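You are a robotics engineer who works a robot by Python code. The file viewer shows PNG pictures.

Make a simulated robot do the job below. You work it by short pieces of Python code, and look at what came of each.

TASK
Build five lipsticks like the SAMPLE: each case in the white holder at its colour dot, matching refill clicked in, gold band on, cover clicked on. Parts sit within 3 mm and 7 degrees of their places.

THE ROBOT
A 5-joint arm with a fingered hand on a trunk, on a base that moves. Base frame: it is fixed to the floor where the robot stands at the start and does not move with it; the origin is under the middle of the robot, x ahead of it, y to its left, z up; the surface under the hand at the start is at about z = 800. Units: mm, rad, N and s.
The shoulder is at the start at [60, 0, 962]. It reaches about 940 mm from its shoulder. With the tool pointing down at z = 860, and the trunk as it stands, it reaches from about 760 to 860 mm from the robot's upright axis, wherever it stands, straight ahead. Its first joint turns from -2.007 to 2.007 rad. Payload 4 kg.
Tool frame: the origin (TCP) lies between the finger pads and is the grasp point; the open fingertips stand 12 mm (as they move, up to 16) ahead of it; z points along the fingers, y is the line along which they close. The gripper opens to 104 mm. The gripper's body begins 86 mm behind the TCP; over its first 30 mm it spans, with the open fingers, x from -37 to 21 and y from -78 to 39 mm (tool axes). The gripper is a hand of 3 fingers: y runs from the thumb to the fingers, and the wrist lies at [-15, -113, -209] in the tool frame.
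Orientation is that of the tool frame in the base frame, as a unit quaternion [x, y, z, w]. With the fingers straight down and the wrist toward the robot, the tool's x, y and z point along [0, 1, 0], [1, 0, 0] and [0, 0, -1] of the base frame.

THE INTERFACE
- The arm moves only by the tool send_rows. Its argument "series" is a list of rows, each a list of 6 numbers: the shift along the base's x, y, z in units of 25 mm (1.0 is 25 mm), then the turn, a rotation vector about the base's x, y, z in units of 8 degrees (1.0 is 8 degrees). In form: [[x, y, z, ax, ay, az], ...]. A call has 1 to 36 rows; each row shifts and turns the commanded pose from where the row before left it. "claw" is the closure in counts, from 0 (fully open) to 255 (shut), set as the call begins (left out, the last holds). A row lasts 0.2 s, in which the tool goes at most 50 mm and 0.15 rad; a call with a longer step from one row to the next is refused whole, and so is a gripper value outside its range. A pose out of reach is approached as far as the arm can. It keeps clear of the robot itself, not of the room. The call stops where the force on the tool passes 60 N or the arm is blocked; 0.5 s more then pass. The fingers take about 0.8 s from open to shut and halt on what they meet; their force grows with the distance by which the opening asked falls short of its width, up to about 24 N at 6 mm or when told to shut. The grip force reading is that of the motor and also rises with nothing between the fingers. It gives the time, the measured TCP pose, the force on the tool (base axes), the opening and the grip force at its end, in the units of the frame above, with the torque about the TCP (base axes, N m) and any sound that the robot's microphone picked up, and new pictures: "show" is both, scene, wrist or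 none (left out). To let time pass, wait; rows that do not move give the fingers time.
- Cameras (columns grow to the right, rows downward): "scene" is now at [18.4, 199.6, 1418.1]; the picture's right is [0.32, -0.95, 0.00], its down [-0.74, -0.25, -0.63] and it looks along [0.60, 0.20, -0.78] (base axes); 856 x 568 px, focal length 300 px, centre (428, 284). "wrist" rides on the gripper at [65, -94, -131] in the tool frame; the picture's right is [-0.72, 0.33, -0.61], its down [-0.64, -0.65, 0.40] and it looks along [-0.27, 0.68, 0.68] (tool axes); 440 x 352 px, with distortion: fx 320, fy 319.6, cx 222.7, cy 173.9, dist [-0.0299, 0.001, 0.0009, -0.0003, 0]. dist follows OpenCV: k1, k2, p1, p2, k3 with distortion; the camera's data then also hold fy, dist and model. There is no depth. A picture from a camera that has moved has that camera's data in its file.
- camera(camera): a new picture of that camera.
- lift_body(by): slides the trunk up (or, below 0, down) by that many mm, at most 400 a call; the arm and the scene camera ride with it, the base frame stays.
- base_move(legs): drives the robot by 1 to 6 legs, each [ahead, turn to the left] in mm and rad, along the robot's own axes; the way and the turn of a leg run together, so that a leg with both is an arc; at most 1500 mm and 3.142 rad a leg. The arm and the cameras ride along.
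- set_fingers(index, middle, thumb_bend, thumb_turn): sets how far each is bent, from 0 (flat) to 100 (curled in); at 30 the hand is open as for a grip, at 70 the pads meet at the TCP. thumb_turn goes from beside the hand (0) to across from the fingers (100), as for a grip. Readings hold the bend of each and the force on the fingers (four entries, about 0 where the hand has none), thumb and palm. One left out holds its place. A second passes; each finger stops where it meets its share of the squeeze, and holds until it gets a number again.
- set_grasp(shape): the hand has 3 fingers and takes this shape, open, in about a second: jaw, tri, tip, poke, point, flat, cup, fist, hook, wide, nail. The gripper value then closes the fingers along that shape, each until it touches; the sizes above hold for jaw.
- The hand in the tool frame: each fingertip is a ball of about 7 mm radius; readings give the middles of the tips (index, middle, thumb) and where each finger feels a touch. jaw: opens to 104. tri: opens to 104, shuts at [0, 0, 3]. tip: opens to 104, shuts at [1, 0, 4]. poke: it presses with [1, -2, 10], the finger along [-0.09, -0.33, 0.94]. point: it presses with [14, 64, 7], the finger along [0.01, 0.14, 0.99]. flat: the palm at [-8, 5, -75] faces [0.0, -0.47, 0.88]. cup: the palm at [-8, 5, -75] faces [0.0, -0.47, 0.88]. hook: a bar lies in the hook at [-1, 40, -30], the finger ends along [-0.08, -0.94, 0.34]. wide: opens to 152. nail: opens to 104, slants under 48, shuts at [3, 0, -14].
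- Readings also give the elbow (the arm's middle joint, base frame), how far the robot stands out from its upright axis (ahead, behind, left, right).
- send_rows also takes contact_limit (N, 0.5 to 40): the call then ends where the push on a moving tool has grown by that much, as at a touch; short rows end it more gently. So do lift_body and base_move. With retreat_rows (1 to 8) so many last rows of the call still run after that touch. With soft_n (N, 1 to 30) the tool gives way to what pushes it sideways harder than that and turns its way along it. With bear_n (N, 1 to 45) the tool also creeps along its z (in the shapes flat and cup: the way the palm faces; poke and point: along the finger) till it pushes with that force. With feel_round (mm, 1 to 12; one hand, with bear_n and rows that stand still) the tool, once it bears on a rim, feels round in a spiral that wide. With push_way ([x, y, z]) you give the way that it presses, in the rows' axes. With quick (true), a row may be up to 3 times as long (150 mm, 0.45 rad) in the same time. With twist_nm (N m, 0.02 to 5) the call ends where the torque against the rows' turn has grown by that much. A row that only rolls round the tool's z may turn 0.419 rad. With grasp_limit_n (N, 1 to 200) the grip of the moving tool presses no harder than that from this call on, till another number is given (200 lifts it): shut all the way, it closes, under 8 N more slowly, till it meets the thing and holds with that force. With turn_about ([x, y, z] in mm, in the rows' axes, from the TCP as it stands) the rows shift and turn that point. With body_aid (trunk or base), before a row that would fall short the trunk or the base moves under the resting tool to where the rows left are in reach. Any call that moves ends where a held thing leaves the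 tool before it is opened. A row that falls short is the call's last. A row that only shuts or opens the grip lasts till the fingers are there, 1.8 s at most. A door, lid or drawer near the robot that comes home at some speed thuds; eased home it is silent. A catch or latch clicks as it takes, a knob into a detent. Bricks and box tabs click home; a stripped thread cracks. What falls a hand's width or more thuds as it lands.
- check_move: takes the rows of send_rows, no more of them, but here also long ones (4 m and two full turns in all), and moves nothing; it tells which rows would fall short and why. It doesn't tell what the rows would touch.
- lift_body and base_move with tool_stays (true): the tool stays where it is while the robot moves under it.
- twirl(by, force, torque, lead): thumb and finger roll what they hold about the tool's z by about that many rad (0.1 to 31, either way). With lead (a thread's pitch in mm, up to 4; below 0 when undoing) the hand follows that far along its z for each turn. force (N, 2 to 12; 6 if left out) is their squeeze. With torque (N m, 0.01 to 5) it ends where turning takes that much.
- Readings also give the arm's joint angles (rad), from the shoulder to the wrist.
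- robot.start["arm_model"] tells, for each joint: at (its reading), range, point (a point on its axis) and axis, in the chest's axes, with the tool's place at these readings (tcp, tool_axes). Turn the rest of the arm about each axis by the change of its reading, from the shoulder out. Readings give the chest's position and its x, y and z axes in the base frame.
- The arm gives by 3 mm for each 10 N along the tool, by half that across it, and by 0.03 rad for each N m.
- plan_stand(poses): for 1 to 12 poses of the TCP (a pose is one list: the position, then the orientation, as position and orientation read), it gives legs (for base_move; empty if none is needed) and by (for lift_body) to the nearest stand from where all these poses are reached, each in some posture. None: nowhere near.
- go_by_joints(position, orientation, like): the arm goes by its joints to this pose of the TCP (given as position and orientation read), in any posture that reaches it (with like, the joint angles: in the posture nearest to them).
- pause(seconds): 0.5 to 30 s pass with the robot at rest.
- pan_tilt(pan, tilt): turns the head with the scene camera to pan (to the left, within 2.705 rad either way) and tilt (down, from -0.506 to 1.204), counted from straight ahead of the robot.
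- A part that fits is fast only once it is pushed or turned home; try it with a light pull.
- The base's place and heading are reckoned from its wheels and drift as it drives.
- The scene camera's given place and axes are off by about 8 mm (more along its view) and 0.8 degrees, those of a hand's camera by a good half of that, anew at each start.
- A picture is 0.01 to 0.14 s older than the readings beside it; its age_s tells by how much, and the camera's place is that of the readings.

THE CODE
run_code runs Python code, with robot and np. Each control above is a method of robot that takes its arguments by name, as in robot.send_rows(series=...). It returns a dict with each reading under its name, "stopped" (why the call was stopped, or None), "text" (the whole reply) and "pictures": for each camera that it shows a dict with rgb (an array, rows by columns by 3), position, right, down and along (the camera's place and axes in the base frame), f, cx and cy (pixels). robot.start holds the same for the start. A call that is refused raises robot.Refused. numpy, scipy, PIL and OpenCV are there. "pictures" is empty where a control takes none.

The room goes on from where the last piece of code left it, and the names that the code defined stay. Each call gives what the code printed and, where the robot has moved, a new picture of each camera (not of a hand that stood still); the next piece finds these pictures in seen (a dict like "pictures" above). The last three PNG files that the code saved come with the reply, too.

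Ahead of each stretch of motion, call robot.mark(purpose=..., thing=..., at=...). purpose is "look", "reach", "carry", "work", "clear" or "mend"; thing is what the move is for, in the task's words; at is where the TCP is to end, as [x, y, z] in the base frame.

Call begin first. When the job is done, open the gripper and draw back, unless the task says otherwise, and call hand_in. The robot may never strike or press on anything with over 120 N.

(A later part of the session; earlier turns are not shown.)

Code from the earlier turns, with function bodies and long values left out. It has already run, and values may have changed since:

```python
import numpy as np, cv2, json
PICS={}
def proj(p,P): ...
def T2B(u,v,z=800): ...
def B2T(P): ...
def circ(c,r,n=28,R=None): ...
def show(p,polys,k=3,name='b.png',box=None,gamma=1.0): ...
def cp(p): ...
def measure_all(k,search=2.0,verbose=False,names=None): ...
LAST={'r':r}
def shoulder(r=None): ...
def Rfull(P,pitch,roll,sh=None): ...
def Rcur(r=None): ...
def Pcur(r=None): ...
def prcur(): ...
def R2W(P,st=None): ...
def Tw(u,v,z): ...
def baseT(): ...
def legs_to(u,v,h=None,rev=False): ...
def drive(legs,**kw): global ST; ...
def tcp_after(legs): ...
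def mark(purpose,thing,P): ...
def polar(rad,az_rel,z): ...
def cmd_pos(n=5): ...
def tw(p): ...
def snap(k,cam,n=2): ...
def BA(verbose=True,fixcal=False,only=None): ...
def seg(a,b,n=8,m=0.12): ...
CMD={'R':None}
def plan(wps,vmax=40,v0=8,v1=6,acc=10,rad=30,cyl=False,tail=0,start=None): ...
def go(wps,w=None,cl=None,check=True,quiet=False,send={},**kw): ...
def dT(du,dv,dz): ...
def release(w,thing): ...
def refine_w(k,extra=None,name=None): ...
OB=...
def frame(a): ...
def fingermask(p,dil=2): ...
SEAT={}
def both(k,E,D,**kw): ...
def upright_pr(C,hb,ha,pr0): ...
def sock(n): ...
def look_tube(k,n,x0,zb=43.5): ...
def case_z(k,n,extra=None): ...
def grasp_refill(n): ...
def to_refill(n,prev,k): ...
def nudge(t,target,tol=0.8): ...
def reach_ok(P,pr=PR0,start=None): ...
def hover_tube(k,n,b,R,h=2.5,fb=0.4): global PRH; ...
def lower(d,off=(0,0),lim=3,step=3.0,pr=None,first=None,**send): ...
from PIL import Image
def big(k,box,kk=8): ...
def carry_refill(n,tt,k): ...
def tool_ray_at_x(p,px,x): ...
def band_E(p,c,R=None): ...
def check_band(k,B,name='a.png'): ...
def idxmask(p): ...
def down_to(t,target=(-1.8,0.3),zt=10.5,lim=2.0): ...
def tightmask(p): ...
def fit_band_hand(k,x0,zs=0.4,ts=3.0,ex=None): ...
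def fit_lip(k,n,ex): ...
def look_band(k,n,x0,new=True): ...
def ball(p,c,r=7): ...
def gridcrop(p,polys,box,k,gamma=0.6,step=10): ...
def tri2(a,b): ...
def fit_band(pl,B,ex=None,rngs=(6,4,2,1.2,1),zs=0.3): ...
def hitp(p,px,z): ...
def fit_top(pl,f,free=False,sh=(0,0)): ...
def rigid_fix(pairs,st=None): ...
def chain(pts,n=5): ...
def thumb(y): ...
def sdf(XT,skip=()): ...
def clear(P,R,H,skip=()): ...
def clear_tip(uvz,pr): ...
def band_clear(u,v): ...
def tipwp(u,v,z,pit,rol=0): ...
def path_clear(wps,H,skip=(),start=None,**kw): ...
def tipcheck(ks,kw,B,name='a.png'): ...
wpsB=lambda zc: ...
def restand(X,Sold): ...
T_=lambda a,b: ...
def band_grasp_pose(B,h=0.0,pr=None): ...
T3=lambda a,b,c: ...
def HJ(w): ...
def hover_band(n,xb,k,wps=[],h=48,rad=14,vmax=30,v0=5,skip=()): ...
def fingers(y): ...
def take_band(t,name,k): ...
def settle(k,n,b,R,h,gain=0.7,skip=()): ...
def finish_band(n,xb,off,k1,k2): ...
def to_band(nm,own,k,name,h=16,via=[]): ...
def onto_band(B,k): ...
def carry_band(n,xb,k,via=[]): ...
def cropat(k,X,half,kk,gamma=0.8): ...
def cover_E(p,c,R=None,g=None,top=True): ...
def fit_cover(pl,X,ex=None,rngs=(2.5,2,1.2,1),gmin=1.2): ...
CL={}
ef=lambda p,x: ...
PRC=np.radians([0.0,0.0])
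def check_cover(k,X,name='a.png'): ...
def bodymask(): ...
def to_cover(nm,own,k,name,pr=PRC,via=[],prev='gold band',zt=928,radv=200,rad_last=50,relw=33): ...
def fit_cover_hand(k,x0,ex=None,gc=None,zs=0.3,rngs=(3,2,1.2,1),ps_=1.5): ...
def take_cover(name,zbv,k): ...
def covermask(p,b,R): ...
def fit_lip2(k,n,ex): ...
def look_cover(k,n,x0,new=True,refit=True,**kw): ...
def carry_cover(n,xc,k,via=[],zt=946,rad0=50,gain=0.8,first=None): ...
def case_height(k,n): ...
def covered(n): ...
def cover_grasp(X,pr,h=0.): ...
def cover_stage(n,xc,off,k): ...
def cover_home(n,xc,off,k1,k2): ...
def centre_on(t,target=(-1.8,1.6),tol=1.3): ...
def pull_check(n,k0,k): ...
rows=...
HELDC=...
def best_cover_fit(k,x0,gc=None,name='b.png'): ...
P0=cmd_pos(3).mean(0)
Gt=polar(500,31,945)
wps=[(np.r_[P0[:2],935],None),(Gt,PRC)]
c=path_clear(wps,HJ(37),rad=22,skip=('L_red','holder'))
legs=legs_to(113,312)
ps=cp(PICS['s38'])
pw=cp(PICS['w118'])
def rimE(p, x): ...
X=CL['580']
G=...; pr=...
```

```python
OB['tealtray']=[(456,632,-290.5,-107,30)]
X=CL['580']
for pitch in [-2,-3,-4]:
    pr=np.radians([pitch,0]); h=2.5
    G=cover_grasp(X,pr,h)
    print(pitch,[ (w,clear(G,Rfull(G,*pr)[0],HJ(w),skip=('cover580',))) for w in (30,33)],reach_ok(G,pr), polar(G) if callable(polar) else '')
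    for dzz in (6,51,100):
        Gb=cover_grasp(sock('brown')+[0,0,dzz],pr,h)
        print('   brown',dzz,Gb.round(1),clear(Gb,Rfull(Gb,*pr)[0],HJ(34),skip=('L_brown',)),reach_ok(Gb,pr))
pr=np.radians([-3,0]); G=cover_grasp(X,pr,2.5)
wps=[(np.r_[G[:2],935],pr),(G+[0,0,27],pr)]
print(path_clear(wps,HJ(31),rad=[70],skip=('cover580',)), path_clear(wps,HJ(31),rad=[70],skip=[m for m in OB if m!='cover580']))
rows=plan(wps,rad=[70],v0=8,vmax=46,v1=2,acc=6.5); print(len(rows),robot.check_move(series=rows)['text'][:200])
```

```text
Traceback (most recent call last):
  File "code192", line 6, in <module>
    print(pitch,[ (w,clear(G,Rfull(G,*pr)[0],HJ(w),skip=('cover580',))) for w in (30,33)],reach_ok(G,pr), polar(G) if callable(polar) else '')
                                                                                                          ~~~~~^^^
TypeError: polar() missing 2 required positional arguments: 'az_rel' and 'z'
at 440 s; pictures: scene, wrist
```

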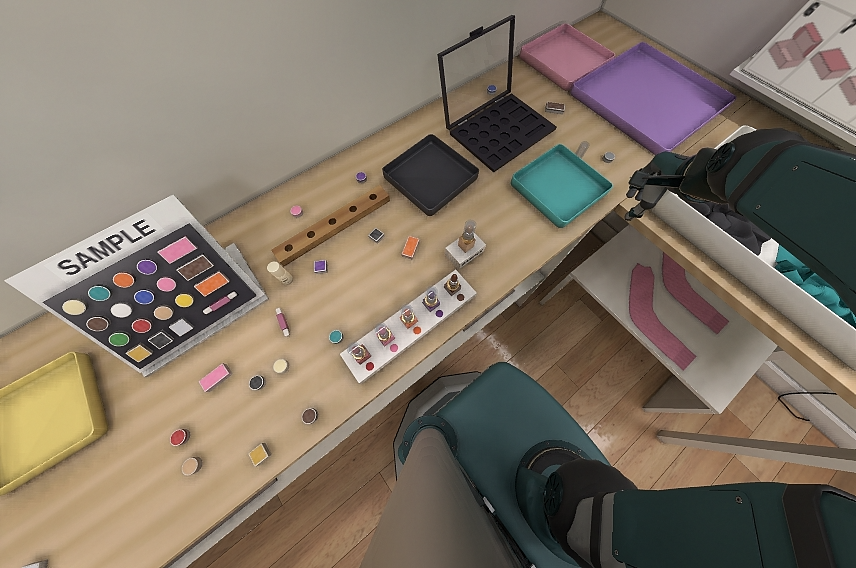

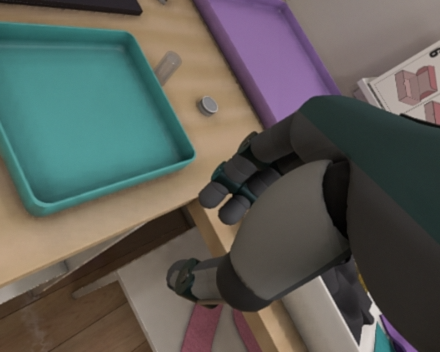

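```python
X=CL['580']
for pitch in [-2,-3,-4]:
    pr=np.radians([pitch,0]); h=2.5
    G=cover_grasp(X,pr,h)
    print(pitch,[ (w,clear(G,Rfull(G,*pr)[0],HJ(w),skip=('cover580',))) for w in (30,33)],reach_ok(G,pr))
    for dzz in (6,51,100):
        Gb=cover_grasp(sock('brown')+[0,0,dzz],pr,h)
        print('   brown',dzz,Gb.round(1),clear(Gb,Rfull(Gb,*pr)[0],HJ(34),skip=('L_brown',)),reach_ok(Gb,pr))
pr=np.radians([-3,0]); G=cover_grasp(X,pr,2.5)
wps=[(np.r_[G[:2],935],pr),(G+[0,0,27],pr)]
print(path_clear(wps,HJ(31),rad=[70],skip=('cover580',)), path_clear(wps,HJ(31),rad=[70],skip=[m for m in OB if m!='cover580']))
rows=plan(wps,rad=[70],v0=8,vmax=46,v1=2,acc=6.5); print(len(rows),robot.check_move(series=rows)['text'][:200])
```

```text
-2 [(30, (np.float64(4.1), 'tealtray', [0.0, -22.0, 4.0])), (33, (np.float64(3.1), 'tealtray', [0.0, -24.0, 4.0]))] (True, 'every row is in reach\nfingertips at the last pose, as now bent (base frame): [[703.0, 120.0, 835.0], [700.0, 1')
   brown 6 [292.1 450.7 885.1] (np.float64(32.9), 'L_purple', [0.0, -28.0, -7.0]) (False, "would fall short: row 1 (row 1: the arm can't take that pose from this posture; short by 244.0 mm and 0.559 ra")
   brown 51 [292.1 450.7 930.1] (np.float64(46.3), 'L_purple', [0.0, -24.0, 4.0]) (False, "would fall short: row 1 (row 1: the arm can't take that pose from this posture; short by 241.0 mm and 0.559 ra")
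   brown 100 [292.1 450.7 979.1] (np.float64(80.1), 'sample', [-11.0, 24.0, 4.0]) (False, "would fall short: row 1 (row 1: the arm can't take that pose from this posture; short by 242.0 mm and 0.559 ra")
-3 [(30, (np.float64(4.3), 'tealtray', [0.0, -22.0, 4.0])), (33, (np.float64(3.4), 'tealtray', [0.0, -24.0, 4.0]))] (True, 'every row is in reach\nfingertips at the last pose, as now bent (base frame): [[703.0, 120.0, 835.0], [700.0, 1')
   brown 6 [292.1 450.7 885.1] (np.float64(32.9), 'L_purple', [0.0, -28.0, -7.0]) (False, "would fall short: row 1 (row 1: the arm can't take that pose from this posture; short by 220.0 mm and 0.489 ra")
   brown 51 [292.1 450.7 930.1] (np.float64(46.6), 'L_purple', [0.0, -24.0, 4.0]) (False, "would fall short: row 1 (row 1: the arm can't take that pose from this posture; short by 217.0 mm and 0.489 ra")
   brown 100 [292.1 450.7 979.1] (np.float64(79.9), 'sample', [-11.0, 24.0, 4.0]) (False, "would fall short: row 1 (row 1: the arm can't take that pose from this posture; short by 218.0 mm and 0.489 ra")
-4 [(30, (np.float64(4.6), 'tealtray', [0.0, -22.0, 4.0])), (33, (np.float64(3.7), 'tealtray', [0.0, -24.0, 4.0]))] (True, 'every row is in reach\nfingertips at the last pose, as now bent (base frame): [[703.0, 120.0, 834.0], [700.0, 1')
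   brown 6 [292.2 450.8 885.2] (np.float64(32.9), 'L_purple', [0.0, -28.0, -7.0]) (True, 'every row is in reach\nfingertips at the last pose, as now bent (base frame): [[311.0, 465.0, 880.0], [319.0, 4')
   brown 51 [292.2 450.8 930.2] (np.float64(46.8), 'L_purple', [0.0, -24.0, 4.0]) (True, 'every row is in reach\nfingertips at the last pose, as now bent (base frame): [[311.0, 465.0, 925.0], [319.0, 4')
   brown 100 [292.2 450.8 979.2] (np.float64(79.6), 'sample', [-11.0, 24.0, 4.0]) (True, 'every row is in reach\nfingertips at the last pose, as now bent (base frame): [[311.0, 465.0, 974.0], [319.0, 4')
(np.float64(27.6), 'tealtray', [0.0, -22.0, 4.0], [583.0, -318.0, 867.0]) (np.float64(15.0), 'cover580', [6.0, 22.0, 4.0], [583.0, -318.0, 867.0])
14 every row is in reach
fingertips at the last pose, as now bent (base frame): [[703.0, 120.0, 862.0], [700.0, 103.0, 862.0], [653.0, 126.0, 865.0]]
at 440 s; pictures: scene, wrist
```

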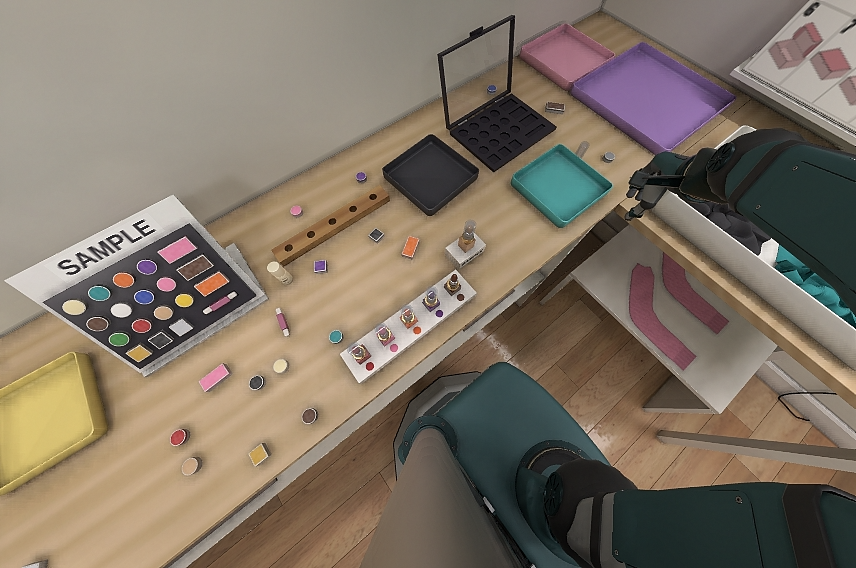

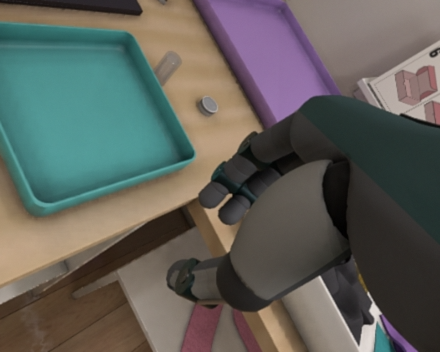

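```python
print(shoulder(), B2T(R2W(shoulder())))
for pitch in [-2,-3,-4]:
    pr=np.radians([pitch,0]); h=2.5
    Gb=cover_grasp(sock('brown')+[0,0,6],pr,h)
    wps=[(Tw(470,60,955),pr),(np.r_[Gb[:2],955],pr),(Gb,pr)]
    rows=plan(wps,rad=[150,16],v0=8,vmax=46,v1=2,acc=6.5); print(pitch,np.linalg.norm((Gb-shoulder())[:2]).round(1),len(rows),robot.check_move(series=rows)['text'][:200])
```

```text
[-48.604 287.428 962.418] [123.54111975 269.53822398 962.418     ]
-2 377.8 16 every row is in reach
fingertips at the last pose, as now bent (base frame): [[312.0, 465.0, 880.0], [319.0, 450.0, 880.0], [268.0, 440.0, 883.0]]
-3 377.8 16 every row is in reach
fingertips at the last pose, as now bent (base frame): [[312.0, 466.0, 880.0], [319.0, 450.0, 880.0], [268.0, 440.0, 884.0]]
-4 377.9 16 every row is in reach
fingertips at the last pose, as now bent (base frame): [[312.0, 466.0, 880.0], [319.0, 450.0, 879.0], [268.0, 440.0, 884.0]]
at 440 s; pictures: scene, wrist
```

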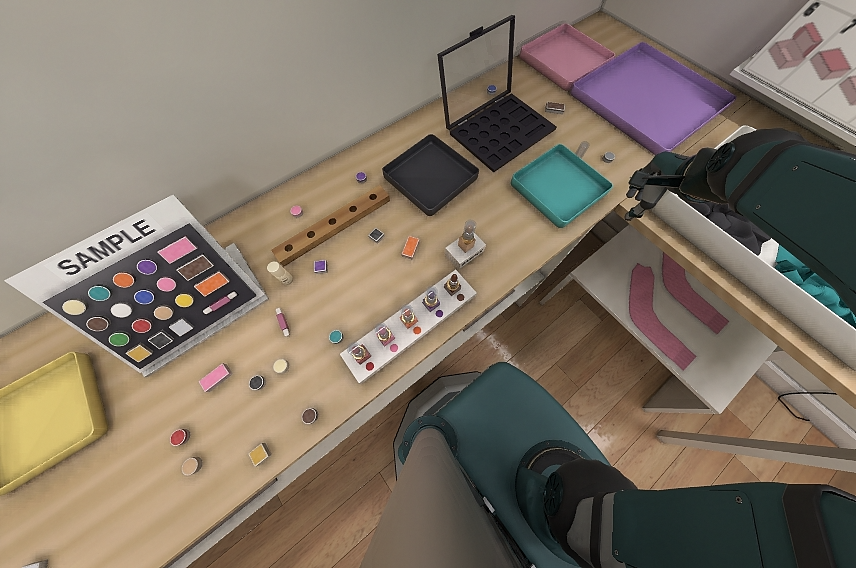

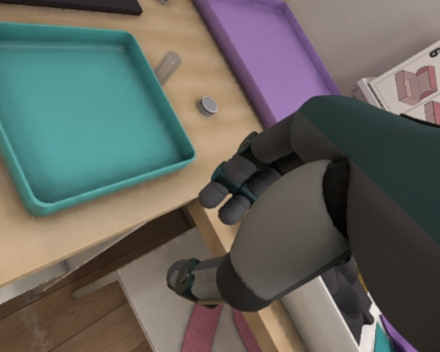

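```python
X=CL['580']; pr=np.radians([-2,0]); G=cover_grasp(X,pr,2.5)
wps=[(np.r_[G[:2],930],pr),(G+[0,0,22],pr)]
c=path_clear(wps,HJ(31),rad=[65]); print(c); assert c[0]>7
mark('reach','cover for the brown lipstick',G)
r=go(wps,w=31,rad=[65],v0=8,vmax=46,v1=3,acc=6.5)
snap('w119','wrist',4); tc,zbv=check_cover('w119',X)
```

```text
(np.float64(11.2), 'cover580', [6.0, 22.0, 4.0], [583.0, -318.0, 862.0])
t 442.9 stop None T [ 585.1 -317.2  862.3] F [0.2, -0.2, -0.5] w 31.0 g 0.1
   rows 14 err uvz [2.3 1.4 0.2] pr [-2.06  0.49] yaw -53.43
cover [-0.1   0.85  0.59] n 41 0.15 grip point in tool [-3.88  1.22 28.03] bottom [-3.98  2.4  61.71]
at 443 s; pictures: scene, wrist, a.png
```

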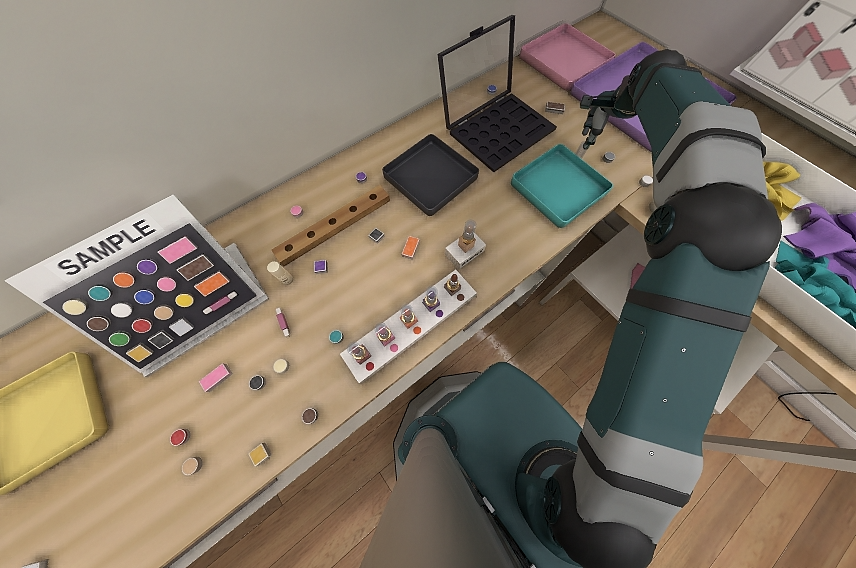

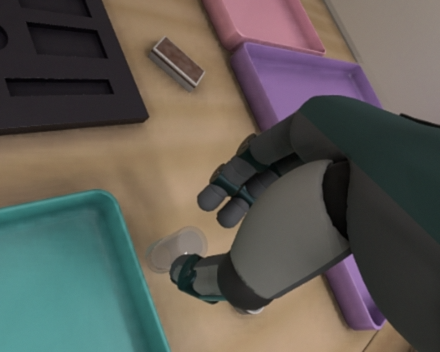

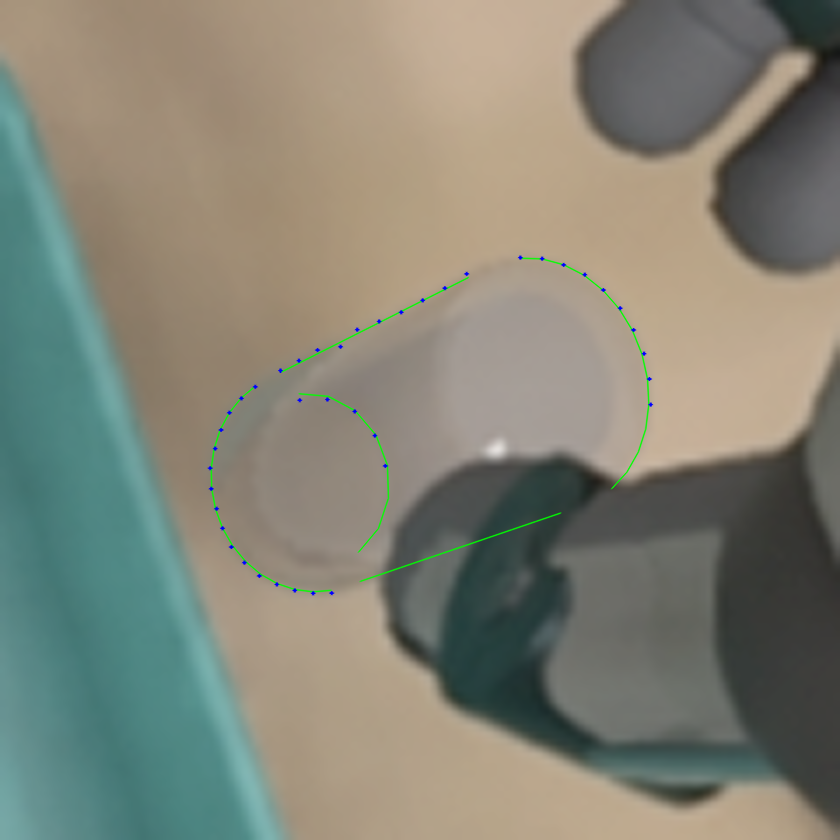

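```python
X=X+dT(-0.1,0.85,0); G=cover_grasp(X,pr,2.5)
G=G+Rcur()@np.array([-0.8,-0.2,0])
r=go([(G+[0,0,17],pr),(G,pr)],rad=2,v0=3,v1=2.5,vmax=5,acc=1.5,send=dict(contact_limit=3))
snap('w120','wrist',4); tc,zbv=check_cover('w120',X)
```

```text
t 444.6 stop None T [ 583.3 -318.3  840.9] F [-0.5, -0.2, -0.4] w 31.0 g 0.1
   rows 6 err uvz [ 1.5 -0.3  0.9] pr [-2.06  0.31] yaw -53.43
cover [ 0.41 -0.14  0.26] n 31 0.19 grip point in tool [-2.08  1.38  6.75] bottom [-2.13  2.55 40.43]
at 445 s; pictures: scene, wrist, a.png
```

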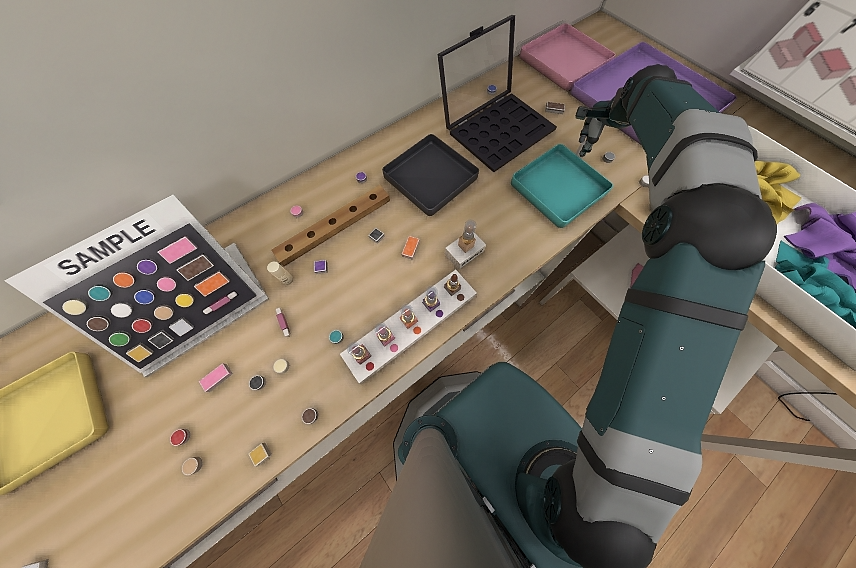

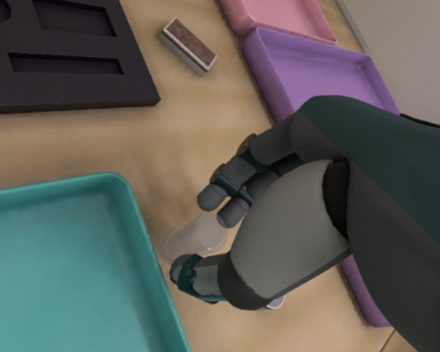

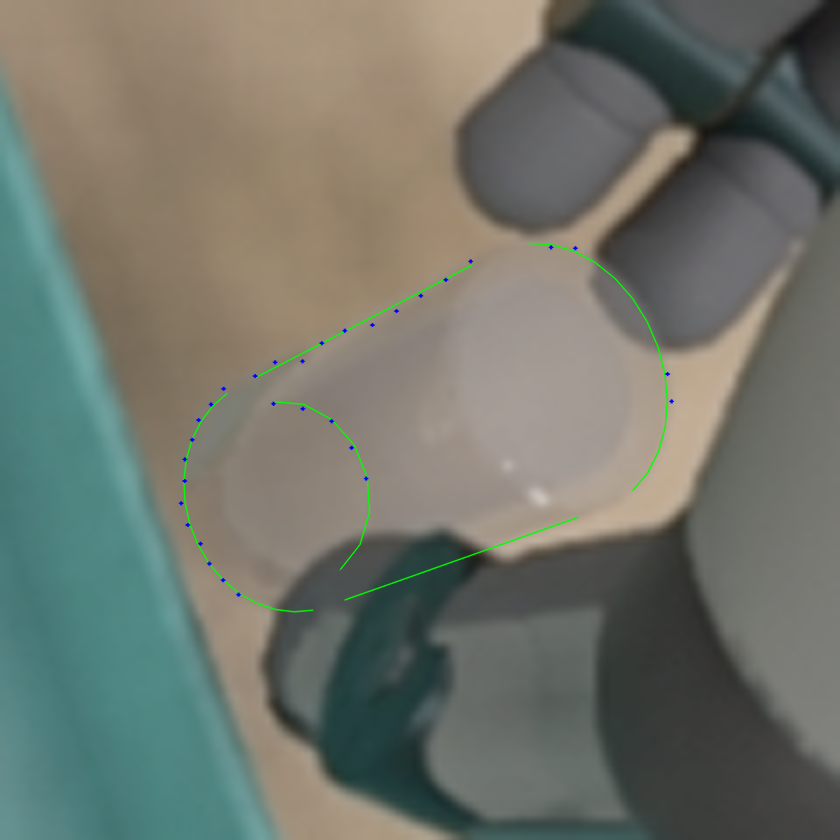

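```python
xc=take_cover('cover for the brown lipstick',zbv,'w121'); print(xc.round(2))
```

```text
t 446.2 stop None T [ 583.3 -318.1  839.8] F [0.15, 0.01, 0.0] w 13.4 g 18.2 finger forces: [10.5, 6.4, 0.1, 0.0, 16.9, 0.0] fingertips: [[6.8, 12.7, 4.0], [-11.1, 13.3, 4.2], [1.1, -14.8, 3.2]]
   > touch: [[5.3, 10.2, 3.5], [-7.9, 9.7, 4.5], [-0.5, -9.9, 3.5]]
[-1.   1.2] [0.26 0.26 0.42]
cover in tool [-2.66  1.79 40.43 -1.81  0.77] sd [0.12 0.19 0.28 0.12 0.22] n 26 0.12 lean u,v [1.26 0.39]
[-2.66  1.79 40.43 -1.81  0.77]
at 446 s; pictures: scene, wrist, b.png
```

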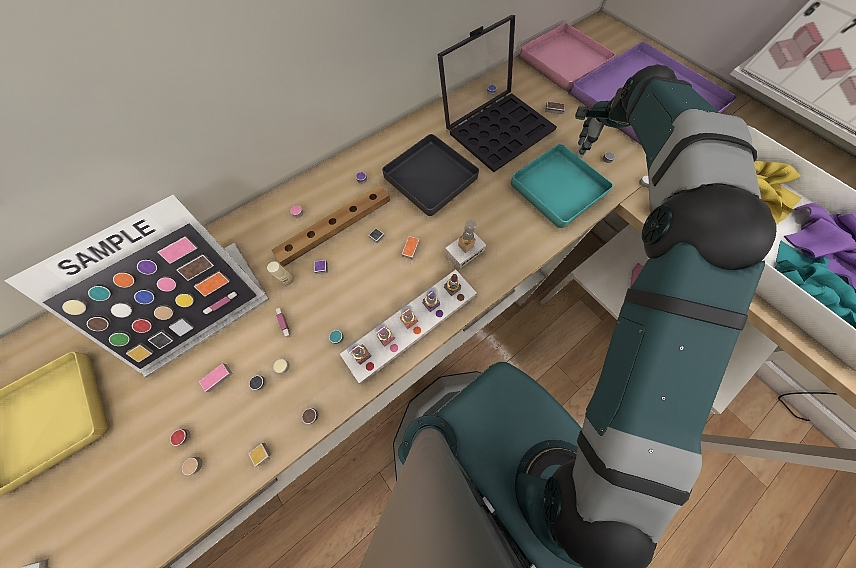

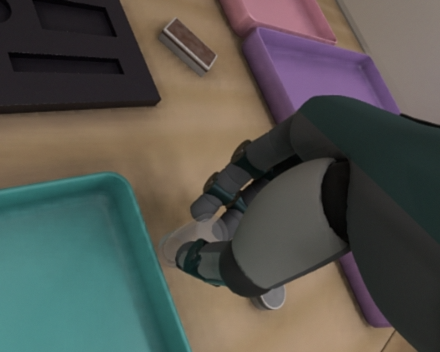

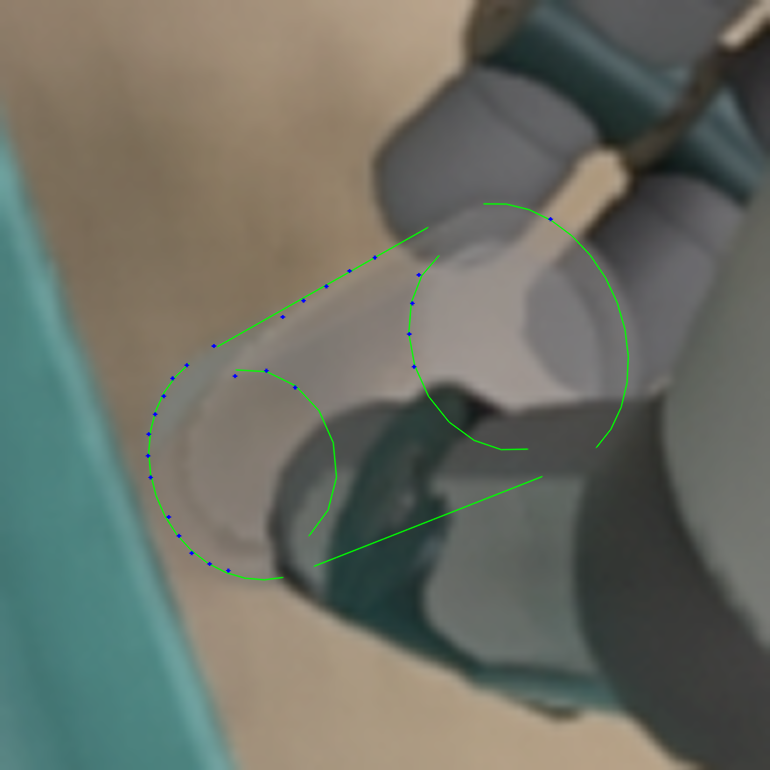

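```python
OB.pop('cover580',None)
b,R,xc,off=carry_cover('brown',xc,'w122',via=[Tw(480,60,955)],zt=950,rad0=55,gain=0.4)
```

```text
pr [-1.9  1.1]
at the bottom (np.float64(32.1), 'L_purple', [0.0, -27.0, -4.0])
(np.float64(9.6), 'tealtray', [0.0, -17.0, 4.0], [582.0, -318.0, 845.0])
t 450.9 stop None T [492.7 182.4 930.6] F [0.4, 0.2, -0.7] w 13.3 g 17.9
   > touch: [[4.9, 10.0, 4.1], [-8.3, 9.3, 4.2], [0.3, -10.0, 2.7]]
   rows 21 err uvz [0.9 0.5 0. ] pr [-1.81  1.04] yaw -16.45
[11.1, 7.1, 0.1, 0.0, 16.5, 0.0]
dp [ 0.4  -0.08 -0.96 -0.02 -0.01  0.04] n 68 med 0.08
touch centre [-1.2  1. ]
cover in tool [-2.49  1.68 40.46 -1.83  0.53] sd [0.11 0.16 0.28 0.13 0.25] n 26 0.11 lean u,v [0.16 0.58]
brown case off pocket [-0.54  0.49] yaw 0.8 z 838.93 n 22 0.13
tube top - case [ 0.    0.16 28.4 ] n 38 0.13
cover bottom - axis, above case [ 0.59  0.54 49.92]
at 451 s; pictures: scene, wrist, a.png
```

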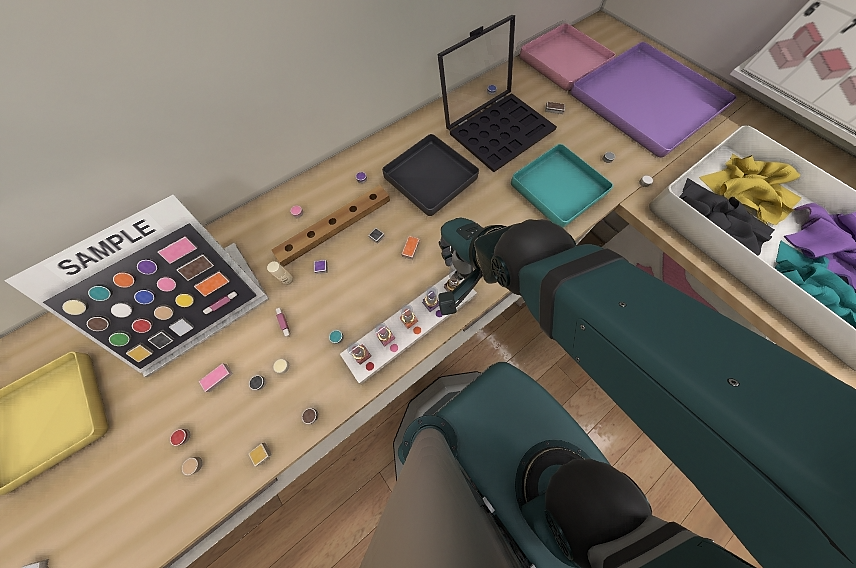

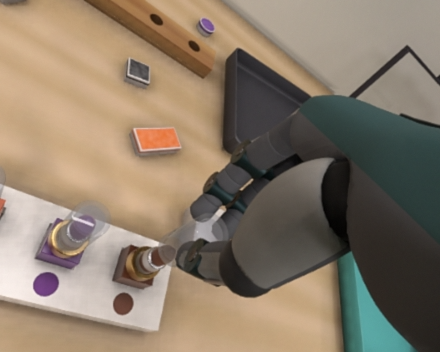

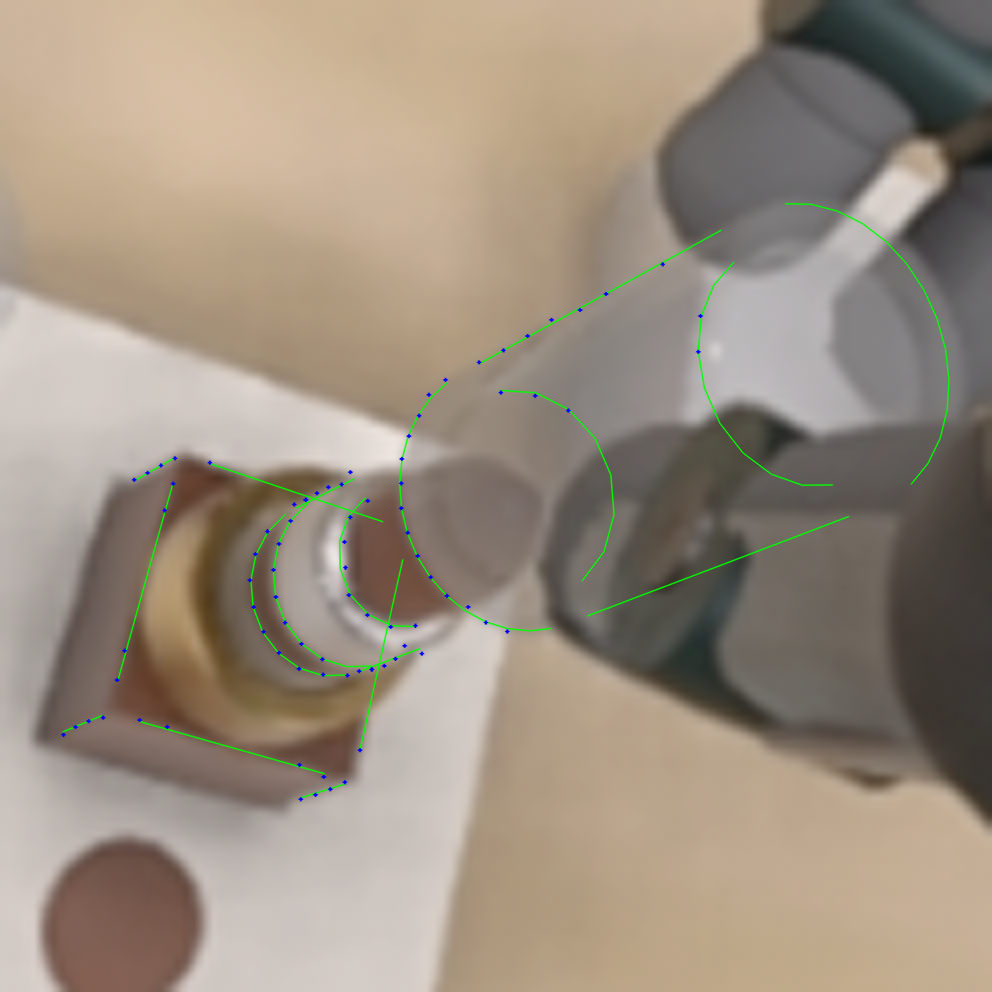

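```python
xc,off=cover_stage('brown',xc,off,'w123'); print(xc.round(2),off.round(2))
```

```text
t 452.8 stop None T [492.9 180.6 911.5] F [-0.2, 0.2, 0.6] w 13.3 g 17.9
   > touch: [[5.0, 10.1, 3.3], [-7.9, 10.0, 4.3], [0.3, -9.3, 3.1]]
   rows 8 err uvz [ 1.1 -1.2 -0.1] pr [-1.97  0.71] yaw -16.45
went down 18.7 fingers [11.1, 7.2, 0.0, 0.0, 16.5, 0.1]
dp [ 0.24  0.61 -0.9   0.   -0.01  0.03] n 65 med 0.06
touch centre [-1.4  1.4]
cover in tool [-2.61  2.79 40.26 -2.13  1.54] sd [0.12 0.17 0.28 0.17 0.25] n 22 0.16 lean u,v [-0.01  0.35]
brown case off pocket [-0.43  0.41] yaw 0.9 z 838.93 n 23 0.1
tube top - case [-0.13  0.17 28.38] n 34 0.13
cover bottom - axis, above case [ 2.68 -1.15 31.26]
with earlier in-hand pose [ 1.65 -0.72 31.1 ]
[-2.55  2.24 40.36 -1.98  1.04] [ 2.16 -0.94 31.18]
at 453 s; pictures: scene, wrist, a.png
```

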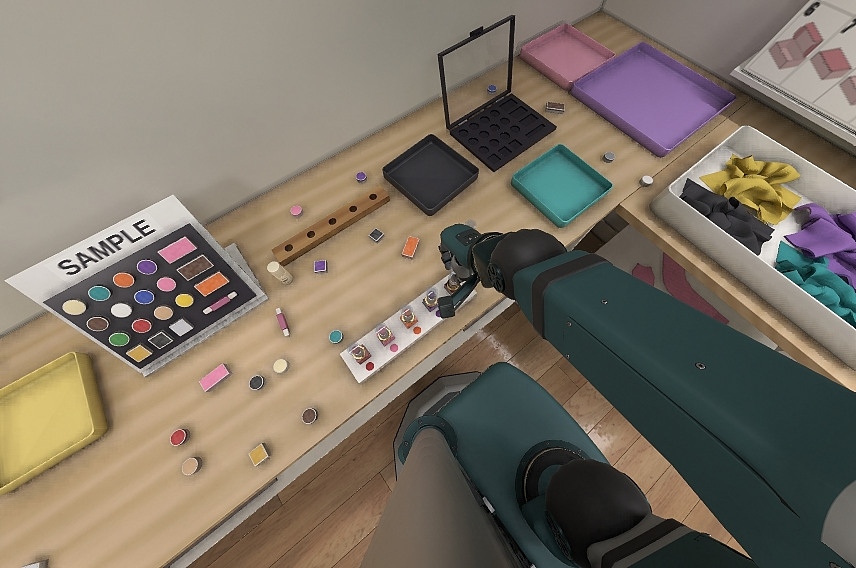

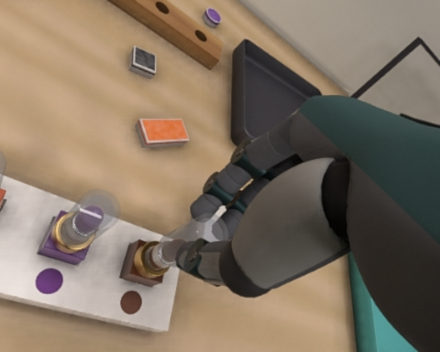

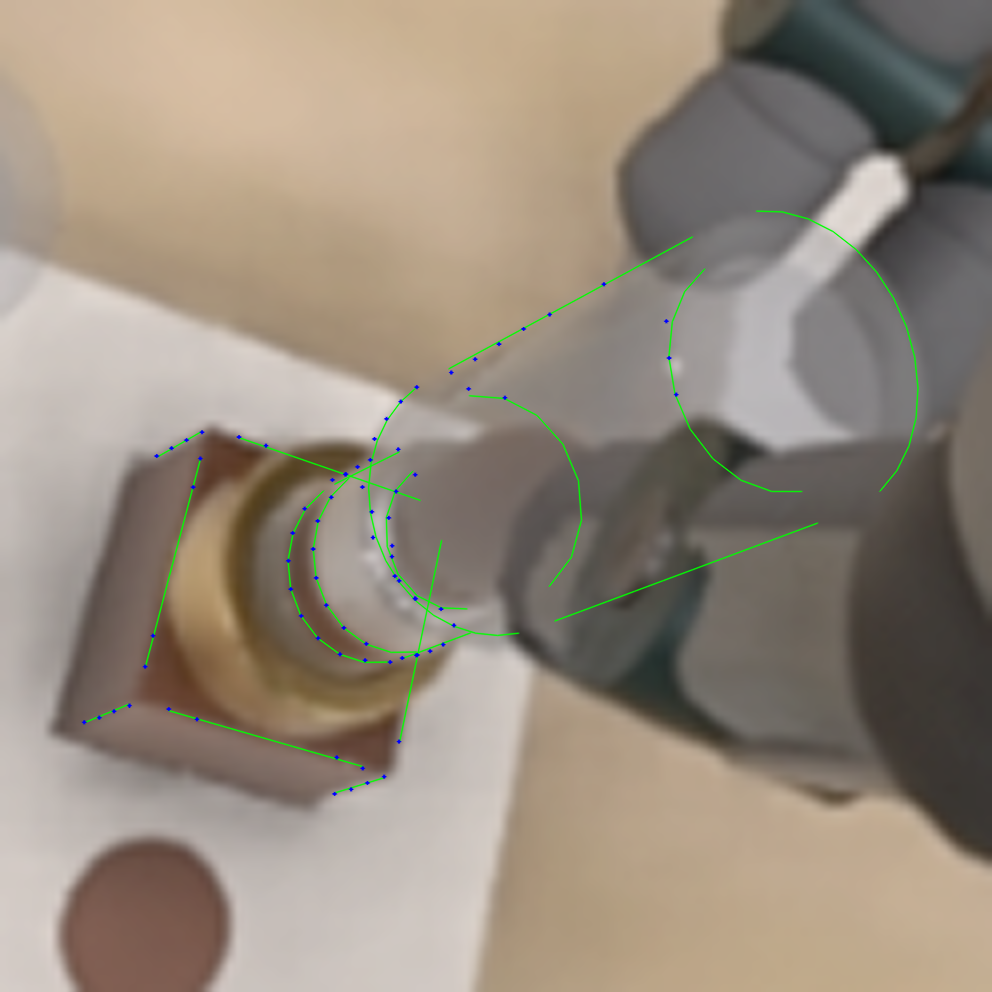

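```python
xc=np.array([-2.49,1.68,40.46,-1.83,0.53]); off=np.array([1.5,-0.4,31.1])
cover_home('brown',xc,off,'w124','w125')
```

```text
t 454.4 stop stopped in row 6: the force on the tool changed by as much as was asked; the commanded pose now lies on the row's line, as far along as the tool got T [491.2 181.4 905.8] F [0.7, 0.7, -0.7] w 13.5 g 18.3
   > touch: [[5.1, 9.6, 2.6], [-7.7, 9.2, 4.8], [0.3, -10.5, 3.1]]
   > stopped in row 6: the force on the tool changed by as much as was asked; the commanded pose now lies on the row's line, as far along as the tool got
   rows 10 err uvz [ 0.6 -0.6 19.2] pr [-1.81  0.79] yaw -16.45
went down 5.7 fingers [11.8, 7.9, 0.0, 0.0, 17.2, 0.0]
dp [ 0.29  0.31 -0.99 -0.01 -0.01  0.04] n 65 med 0.09
bottom above case (if no slip) [-0.49  0.03 25.13] snap False
at 454 s; pictures: scene, wrist, a.png
```

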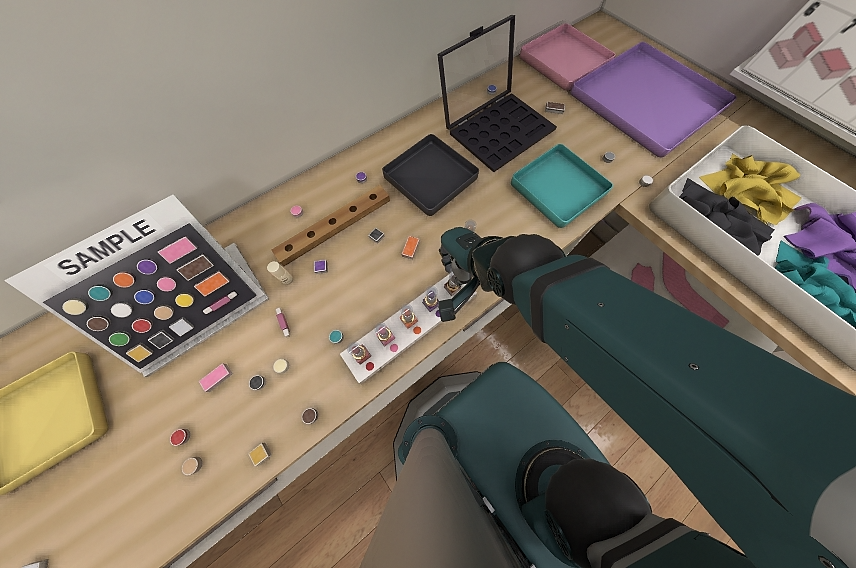

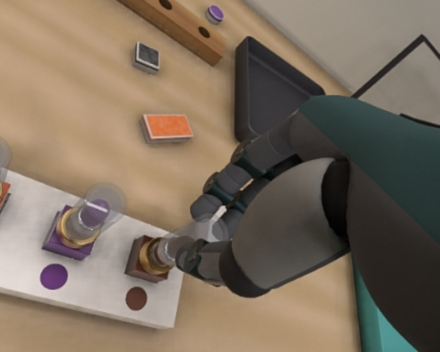

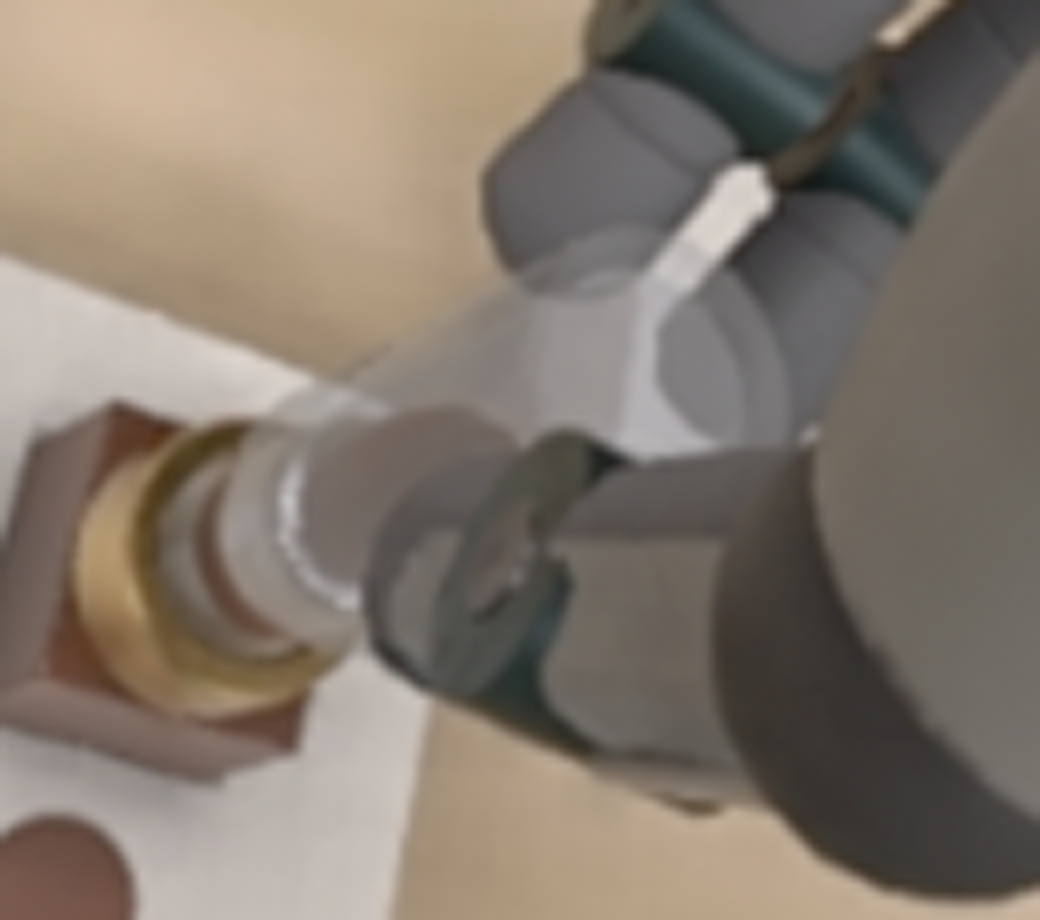

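```python
xn=best_cover_fit('w124',xc,gc=np.array([-1.7,0.6]))
p=cp(PICS['w124']); Pt,Rt=tw(PICS['w124'])
print(xn, (B2T(Pt+Rt@xn[:3])-SEAT['brown'][[0,1,3]]).round(2))
ims=[]
for q in ('w122','w123','w124'):
    pp=cp(PICS[q]); Pq,Rq=tw(PICS[q]); bq=Pq+Rq@xc[:3]; Rr=frame(Pq+Rq@np.array([*xc[3:],3.6])-bq)
    ims.append(show(pp,[proj(pp,bq+(circ(np.zeros(3),10.85)+[0,0,z_])@Rr.T) for z_ in (0,42.7)] if q=='x' else [],k=7,box=(145,205,240,280),name=None,gamma=0.8))
Image.fromarray(np.hstack(ims)).save('a.png')
print(LAST['r']['text'])
```

```text
[(np.float64(13.8), [-3.48, -0.49, 40.43, -1.91, 0.8]), (np.float64(13.0), [-2.65, 1.71, 40.41, -1.65, 0.95]), (np.float64(12.9), [-2.71, 1.6, 40.34, -1.7, 1.58]), (np.float64(12.6), [-2.73, 1.64, 40.37, -1.72, 1.47]), (np.float64(12.5), [-2.74, 1.65, 40.37, -1.72, 1.49])]
[-3.48 -0.49 40.43 -1.91  0.8 ] [-2.85 -0.3  25.22]
clock: 454.4
position: [292.4, 450.5, 905.8]
orientation: [0.555, 0.832, -0.011, -0.012]
ft_force: [0.7, 0.7, -0.7]
moment: [0.01, 0.0, 0.02]
gripper_width: 13.5
finger_force: 18.3
shape: jaw
bend: [66.0, 66.0, 64.0, 100.0]
finger forces: [11.8, 7.9, 0.0, 0.0, 17.2, 0.0]
fingertips: [[6.9, 12.8, 2.7], [-11.1, 13.3, 4.2], [1.1, -14.8, 3.2]]
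touch: [[5.1, 9.6, 2.6], [-7.7, 9.2, 4.8], [0.3, -10.5, 3.1]]
joint angles: [-1.286, -0.211, 0.0, 2.428, 0.0, 0.311, 0.014]
elbow: [-79.2, 269.4, 1302.2]
joints allow a turn about the tool's z of: [0.0, 0.0]
trunk travel left (down, up): [-475.0, 515.0]
robot x, y, heading: [-86.6, 331.6, -0.878]
stands out: [286.0, 286.0, 418.0, 326.0]
chest position: [-86.7, 333.6, 962.4]
chest axes: [[0.6368, -0.7711, 0.0], [0.7711, 0.6368, -0.0003], [0.0002, 0.0001, 1.0]]
head pan, tilt: [0.899, 1.199]
stopped in row 6: the force on the tool changed by as much as was asked; the commanded pose now lies on the row's line, as far along as the tool got
at 454 s; pictures: b.png, a.png
```

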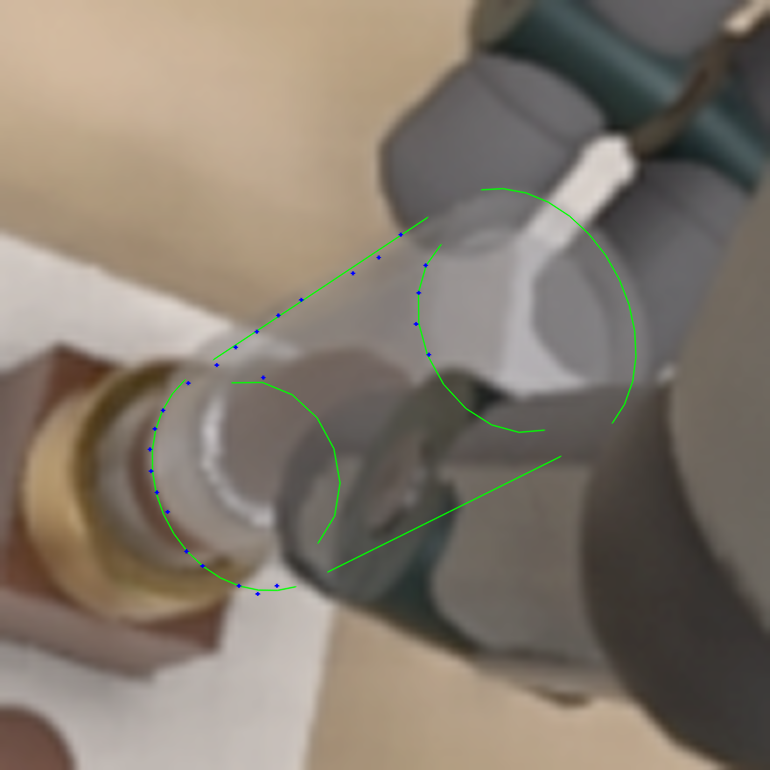

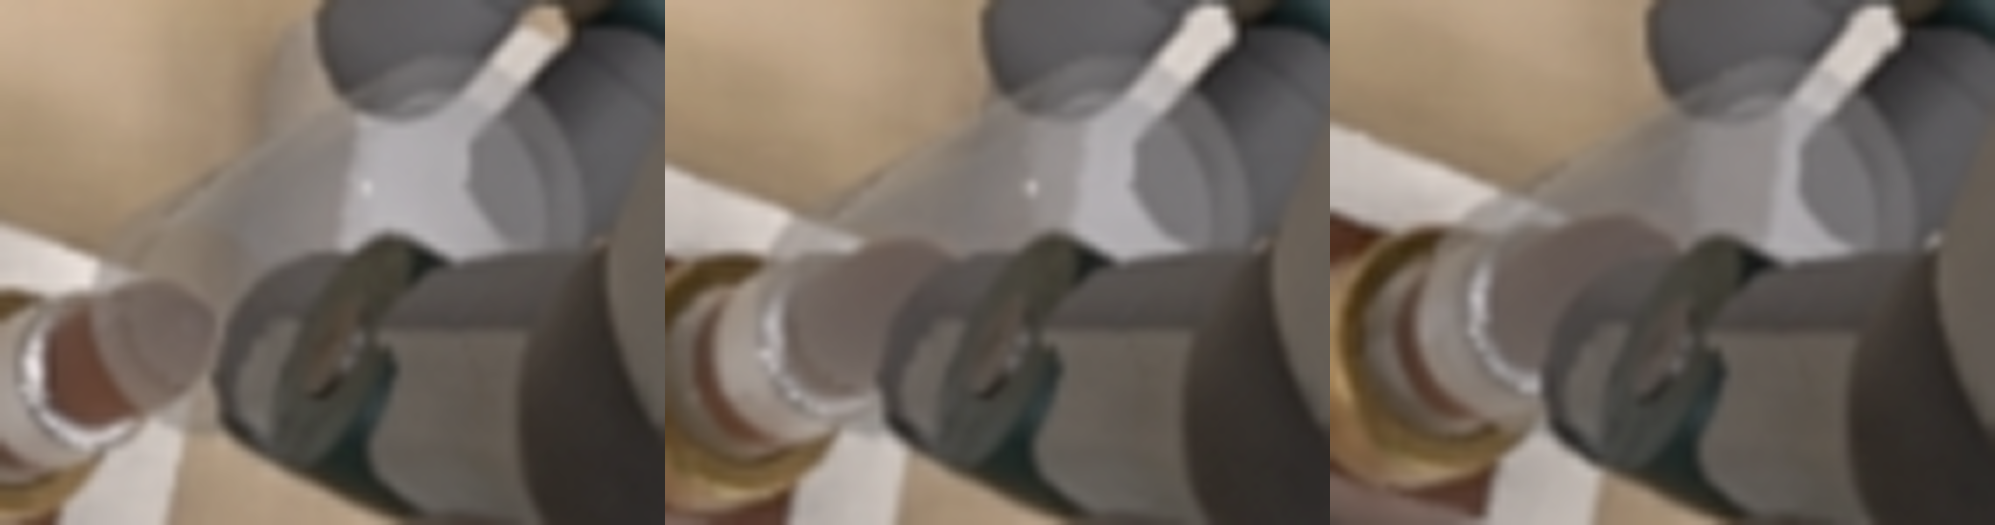

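```python
snap('w126','wrist',16); refine_w('w126',HELDC)
ims=[]
for q in ('w123','w126'):
    pp=cp(PICS[q]); Pq,Rq=tw(PICS[q]); bq=Pq+Rq@xc[:3]; Rr=frame(Pq+Rq@np.array([*xc[3:],3.6])-bq)
    th=np.linspace(0,2*np.pi,40); C=np.c_[np.cos(th),np.sin(th),0*th]*10.85
    a=show(pp,[],k=12,box=(145,208,215,275),name=None,gamma=0.9).copy()
    for z_ in (0,42.7):
        for u in proj(pp,bq+(C+[0,0,z_])@Rr.T):
            cv2.circle(a,(int((u[0]-145+0.5)*12),int((u[1]-208+0.5)*12)),2,(0,255,0),-1)
    ims.append(a)
Image.fromarray(np.hstack(ims)).save('a.png')
```

```text
dp [ 0.29  0.31 -0.99 -0.01 -0.01  0.04] n 65 med 0.1
at 454 s; pictures: a.png
```

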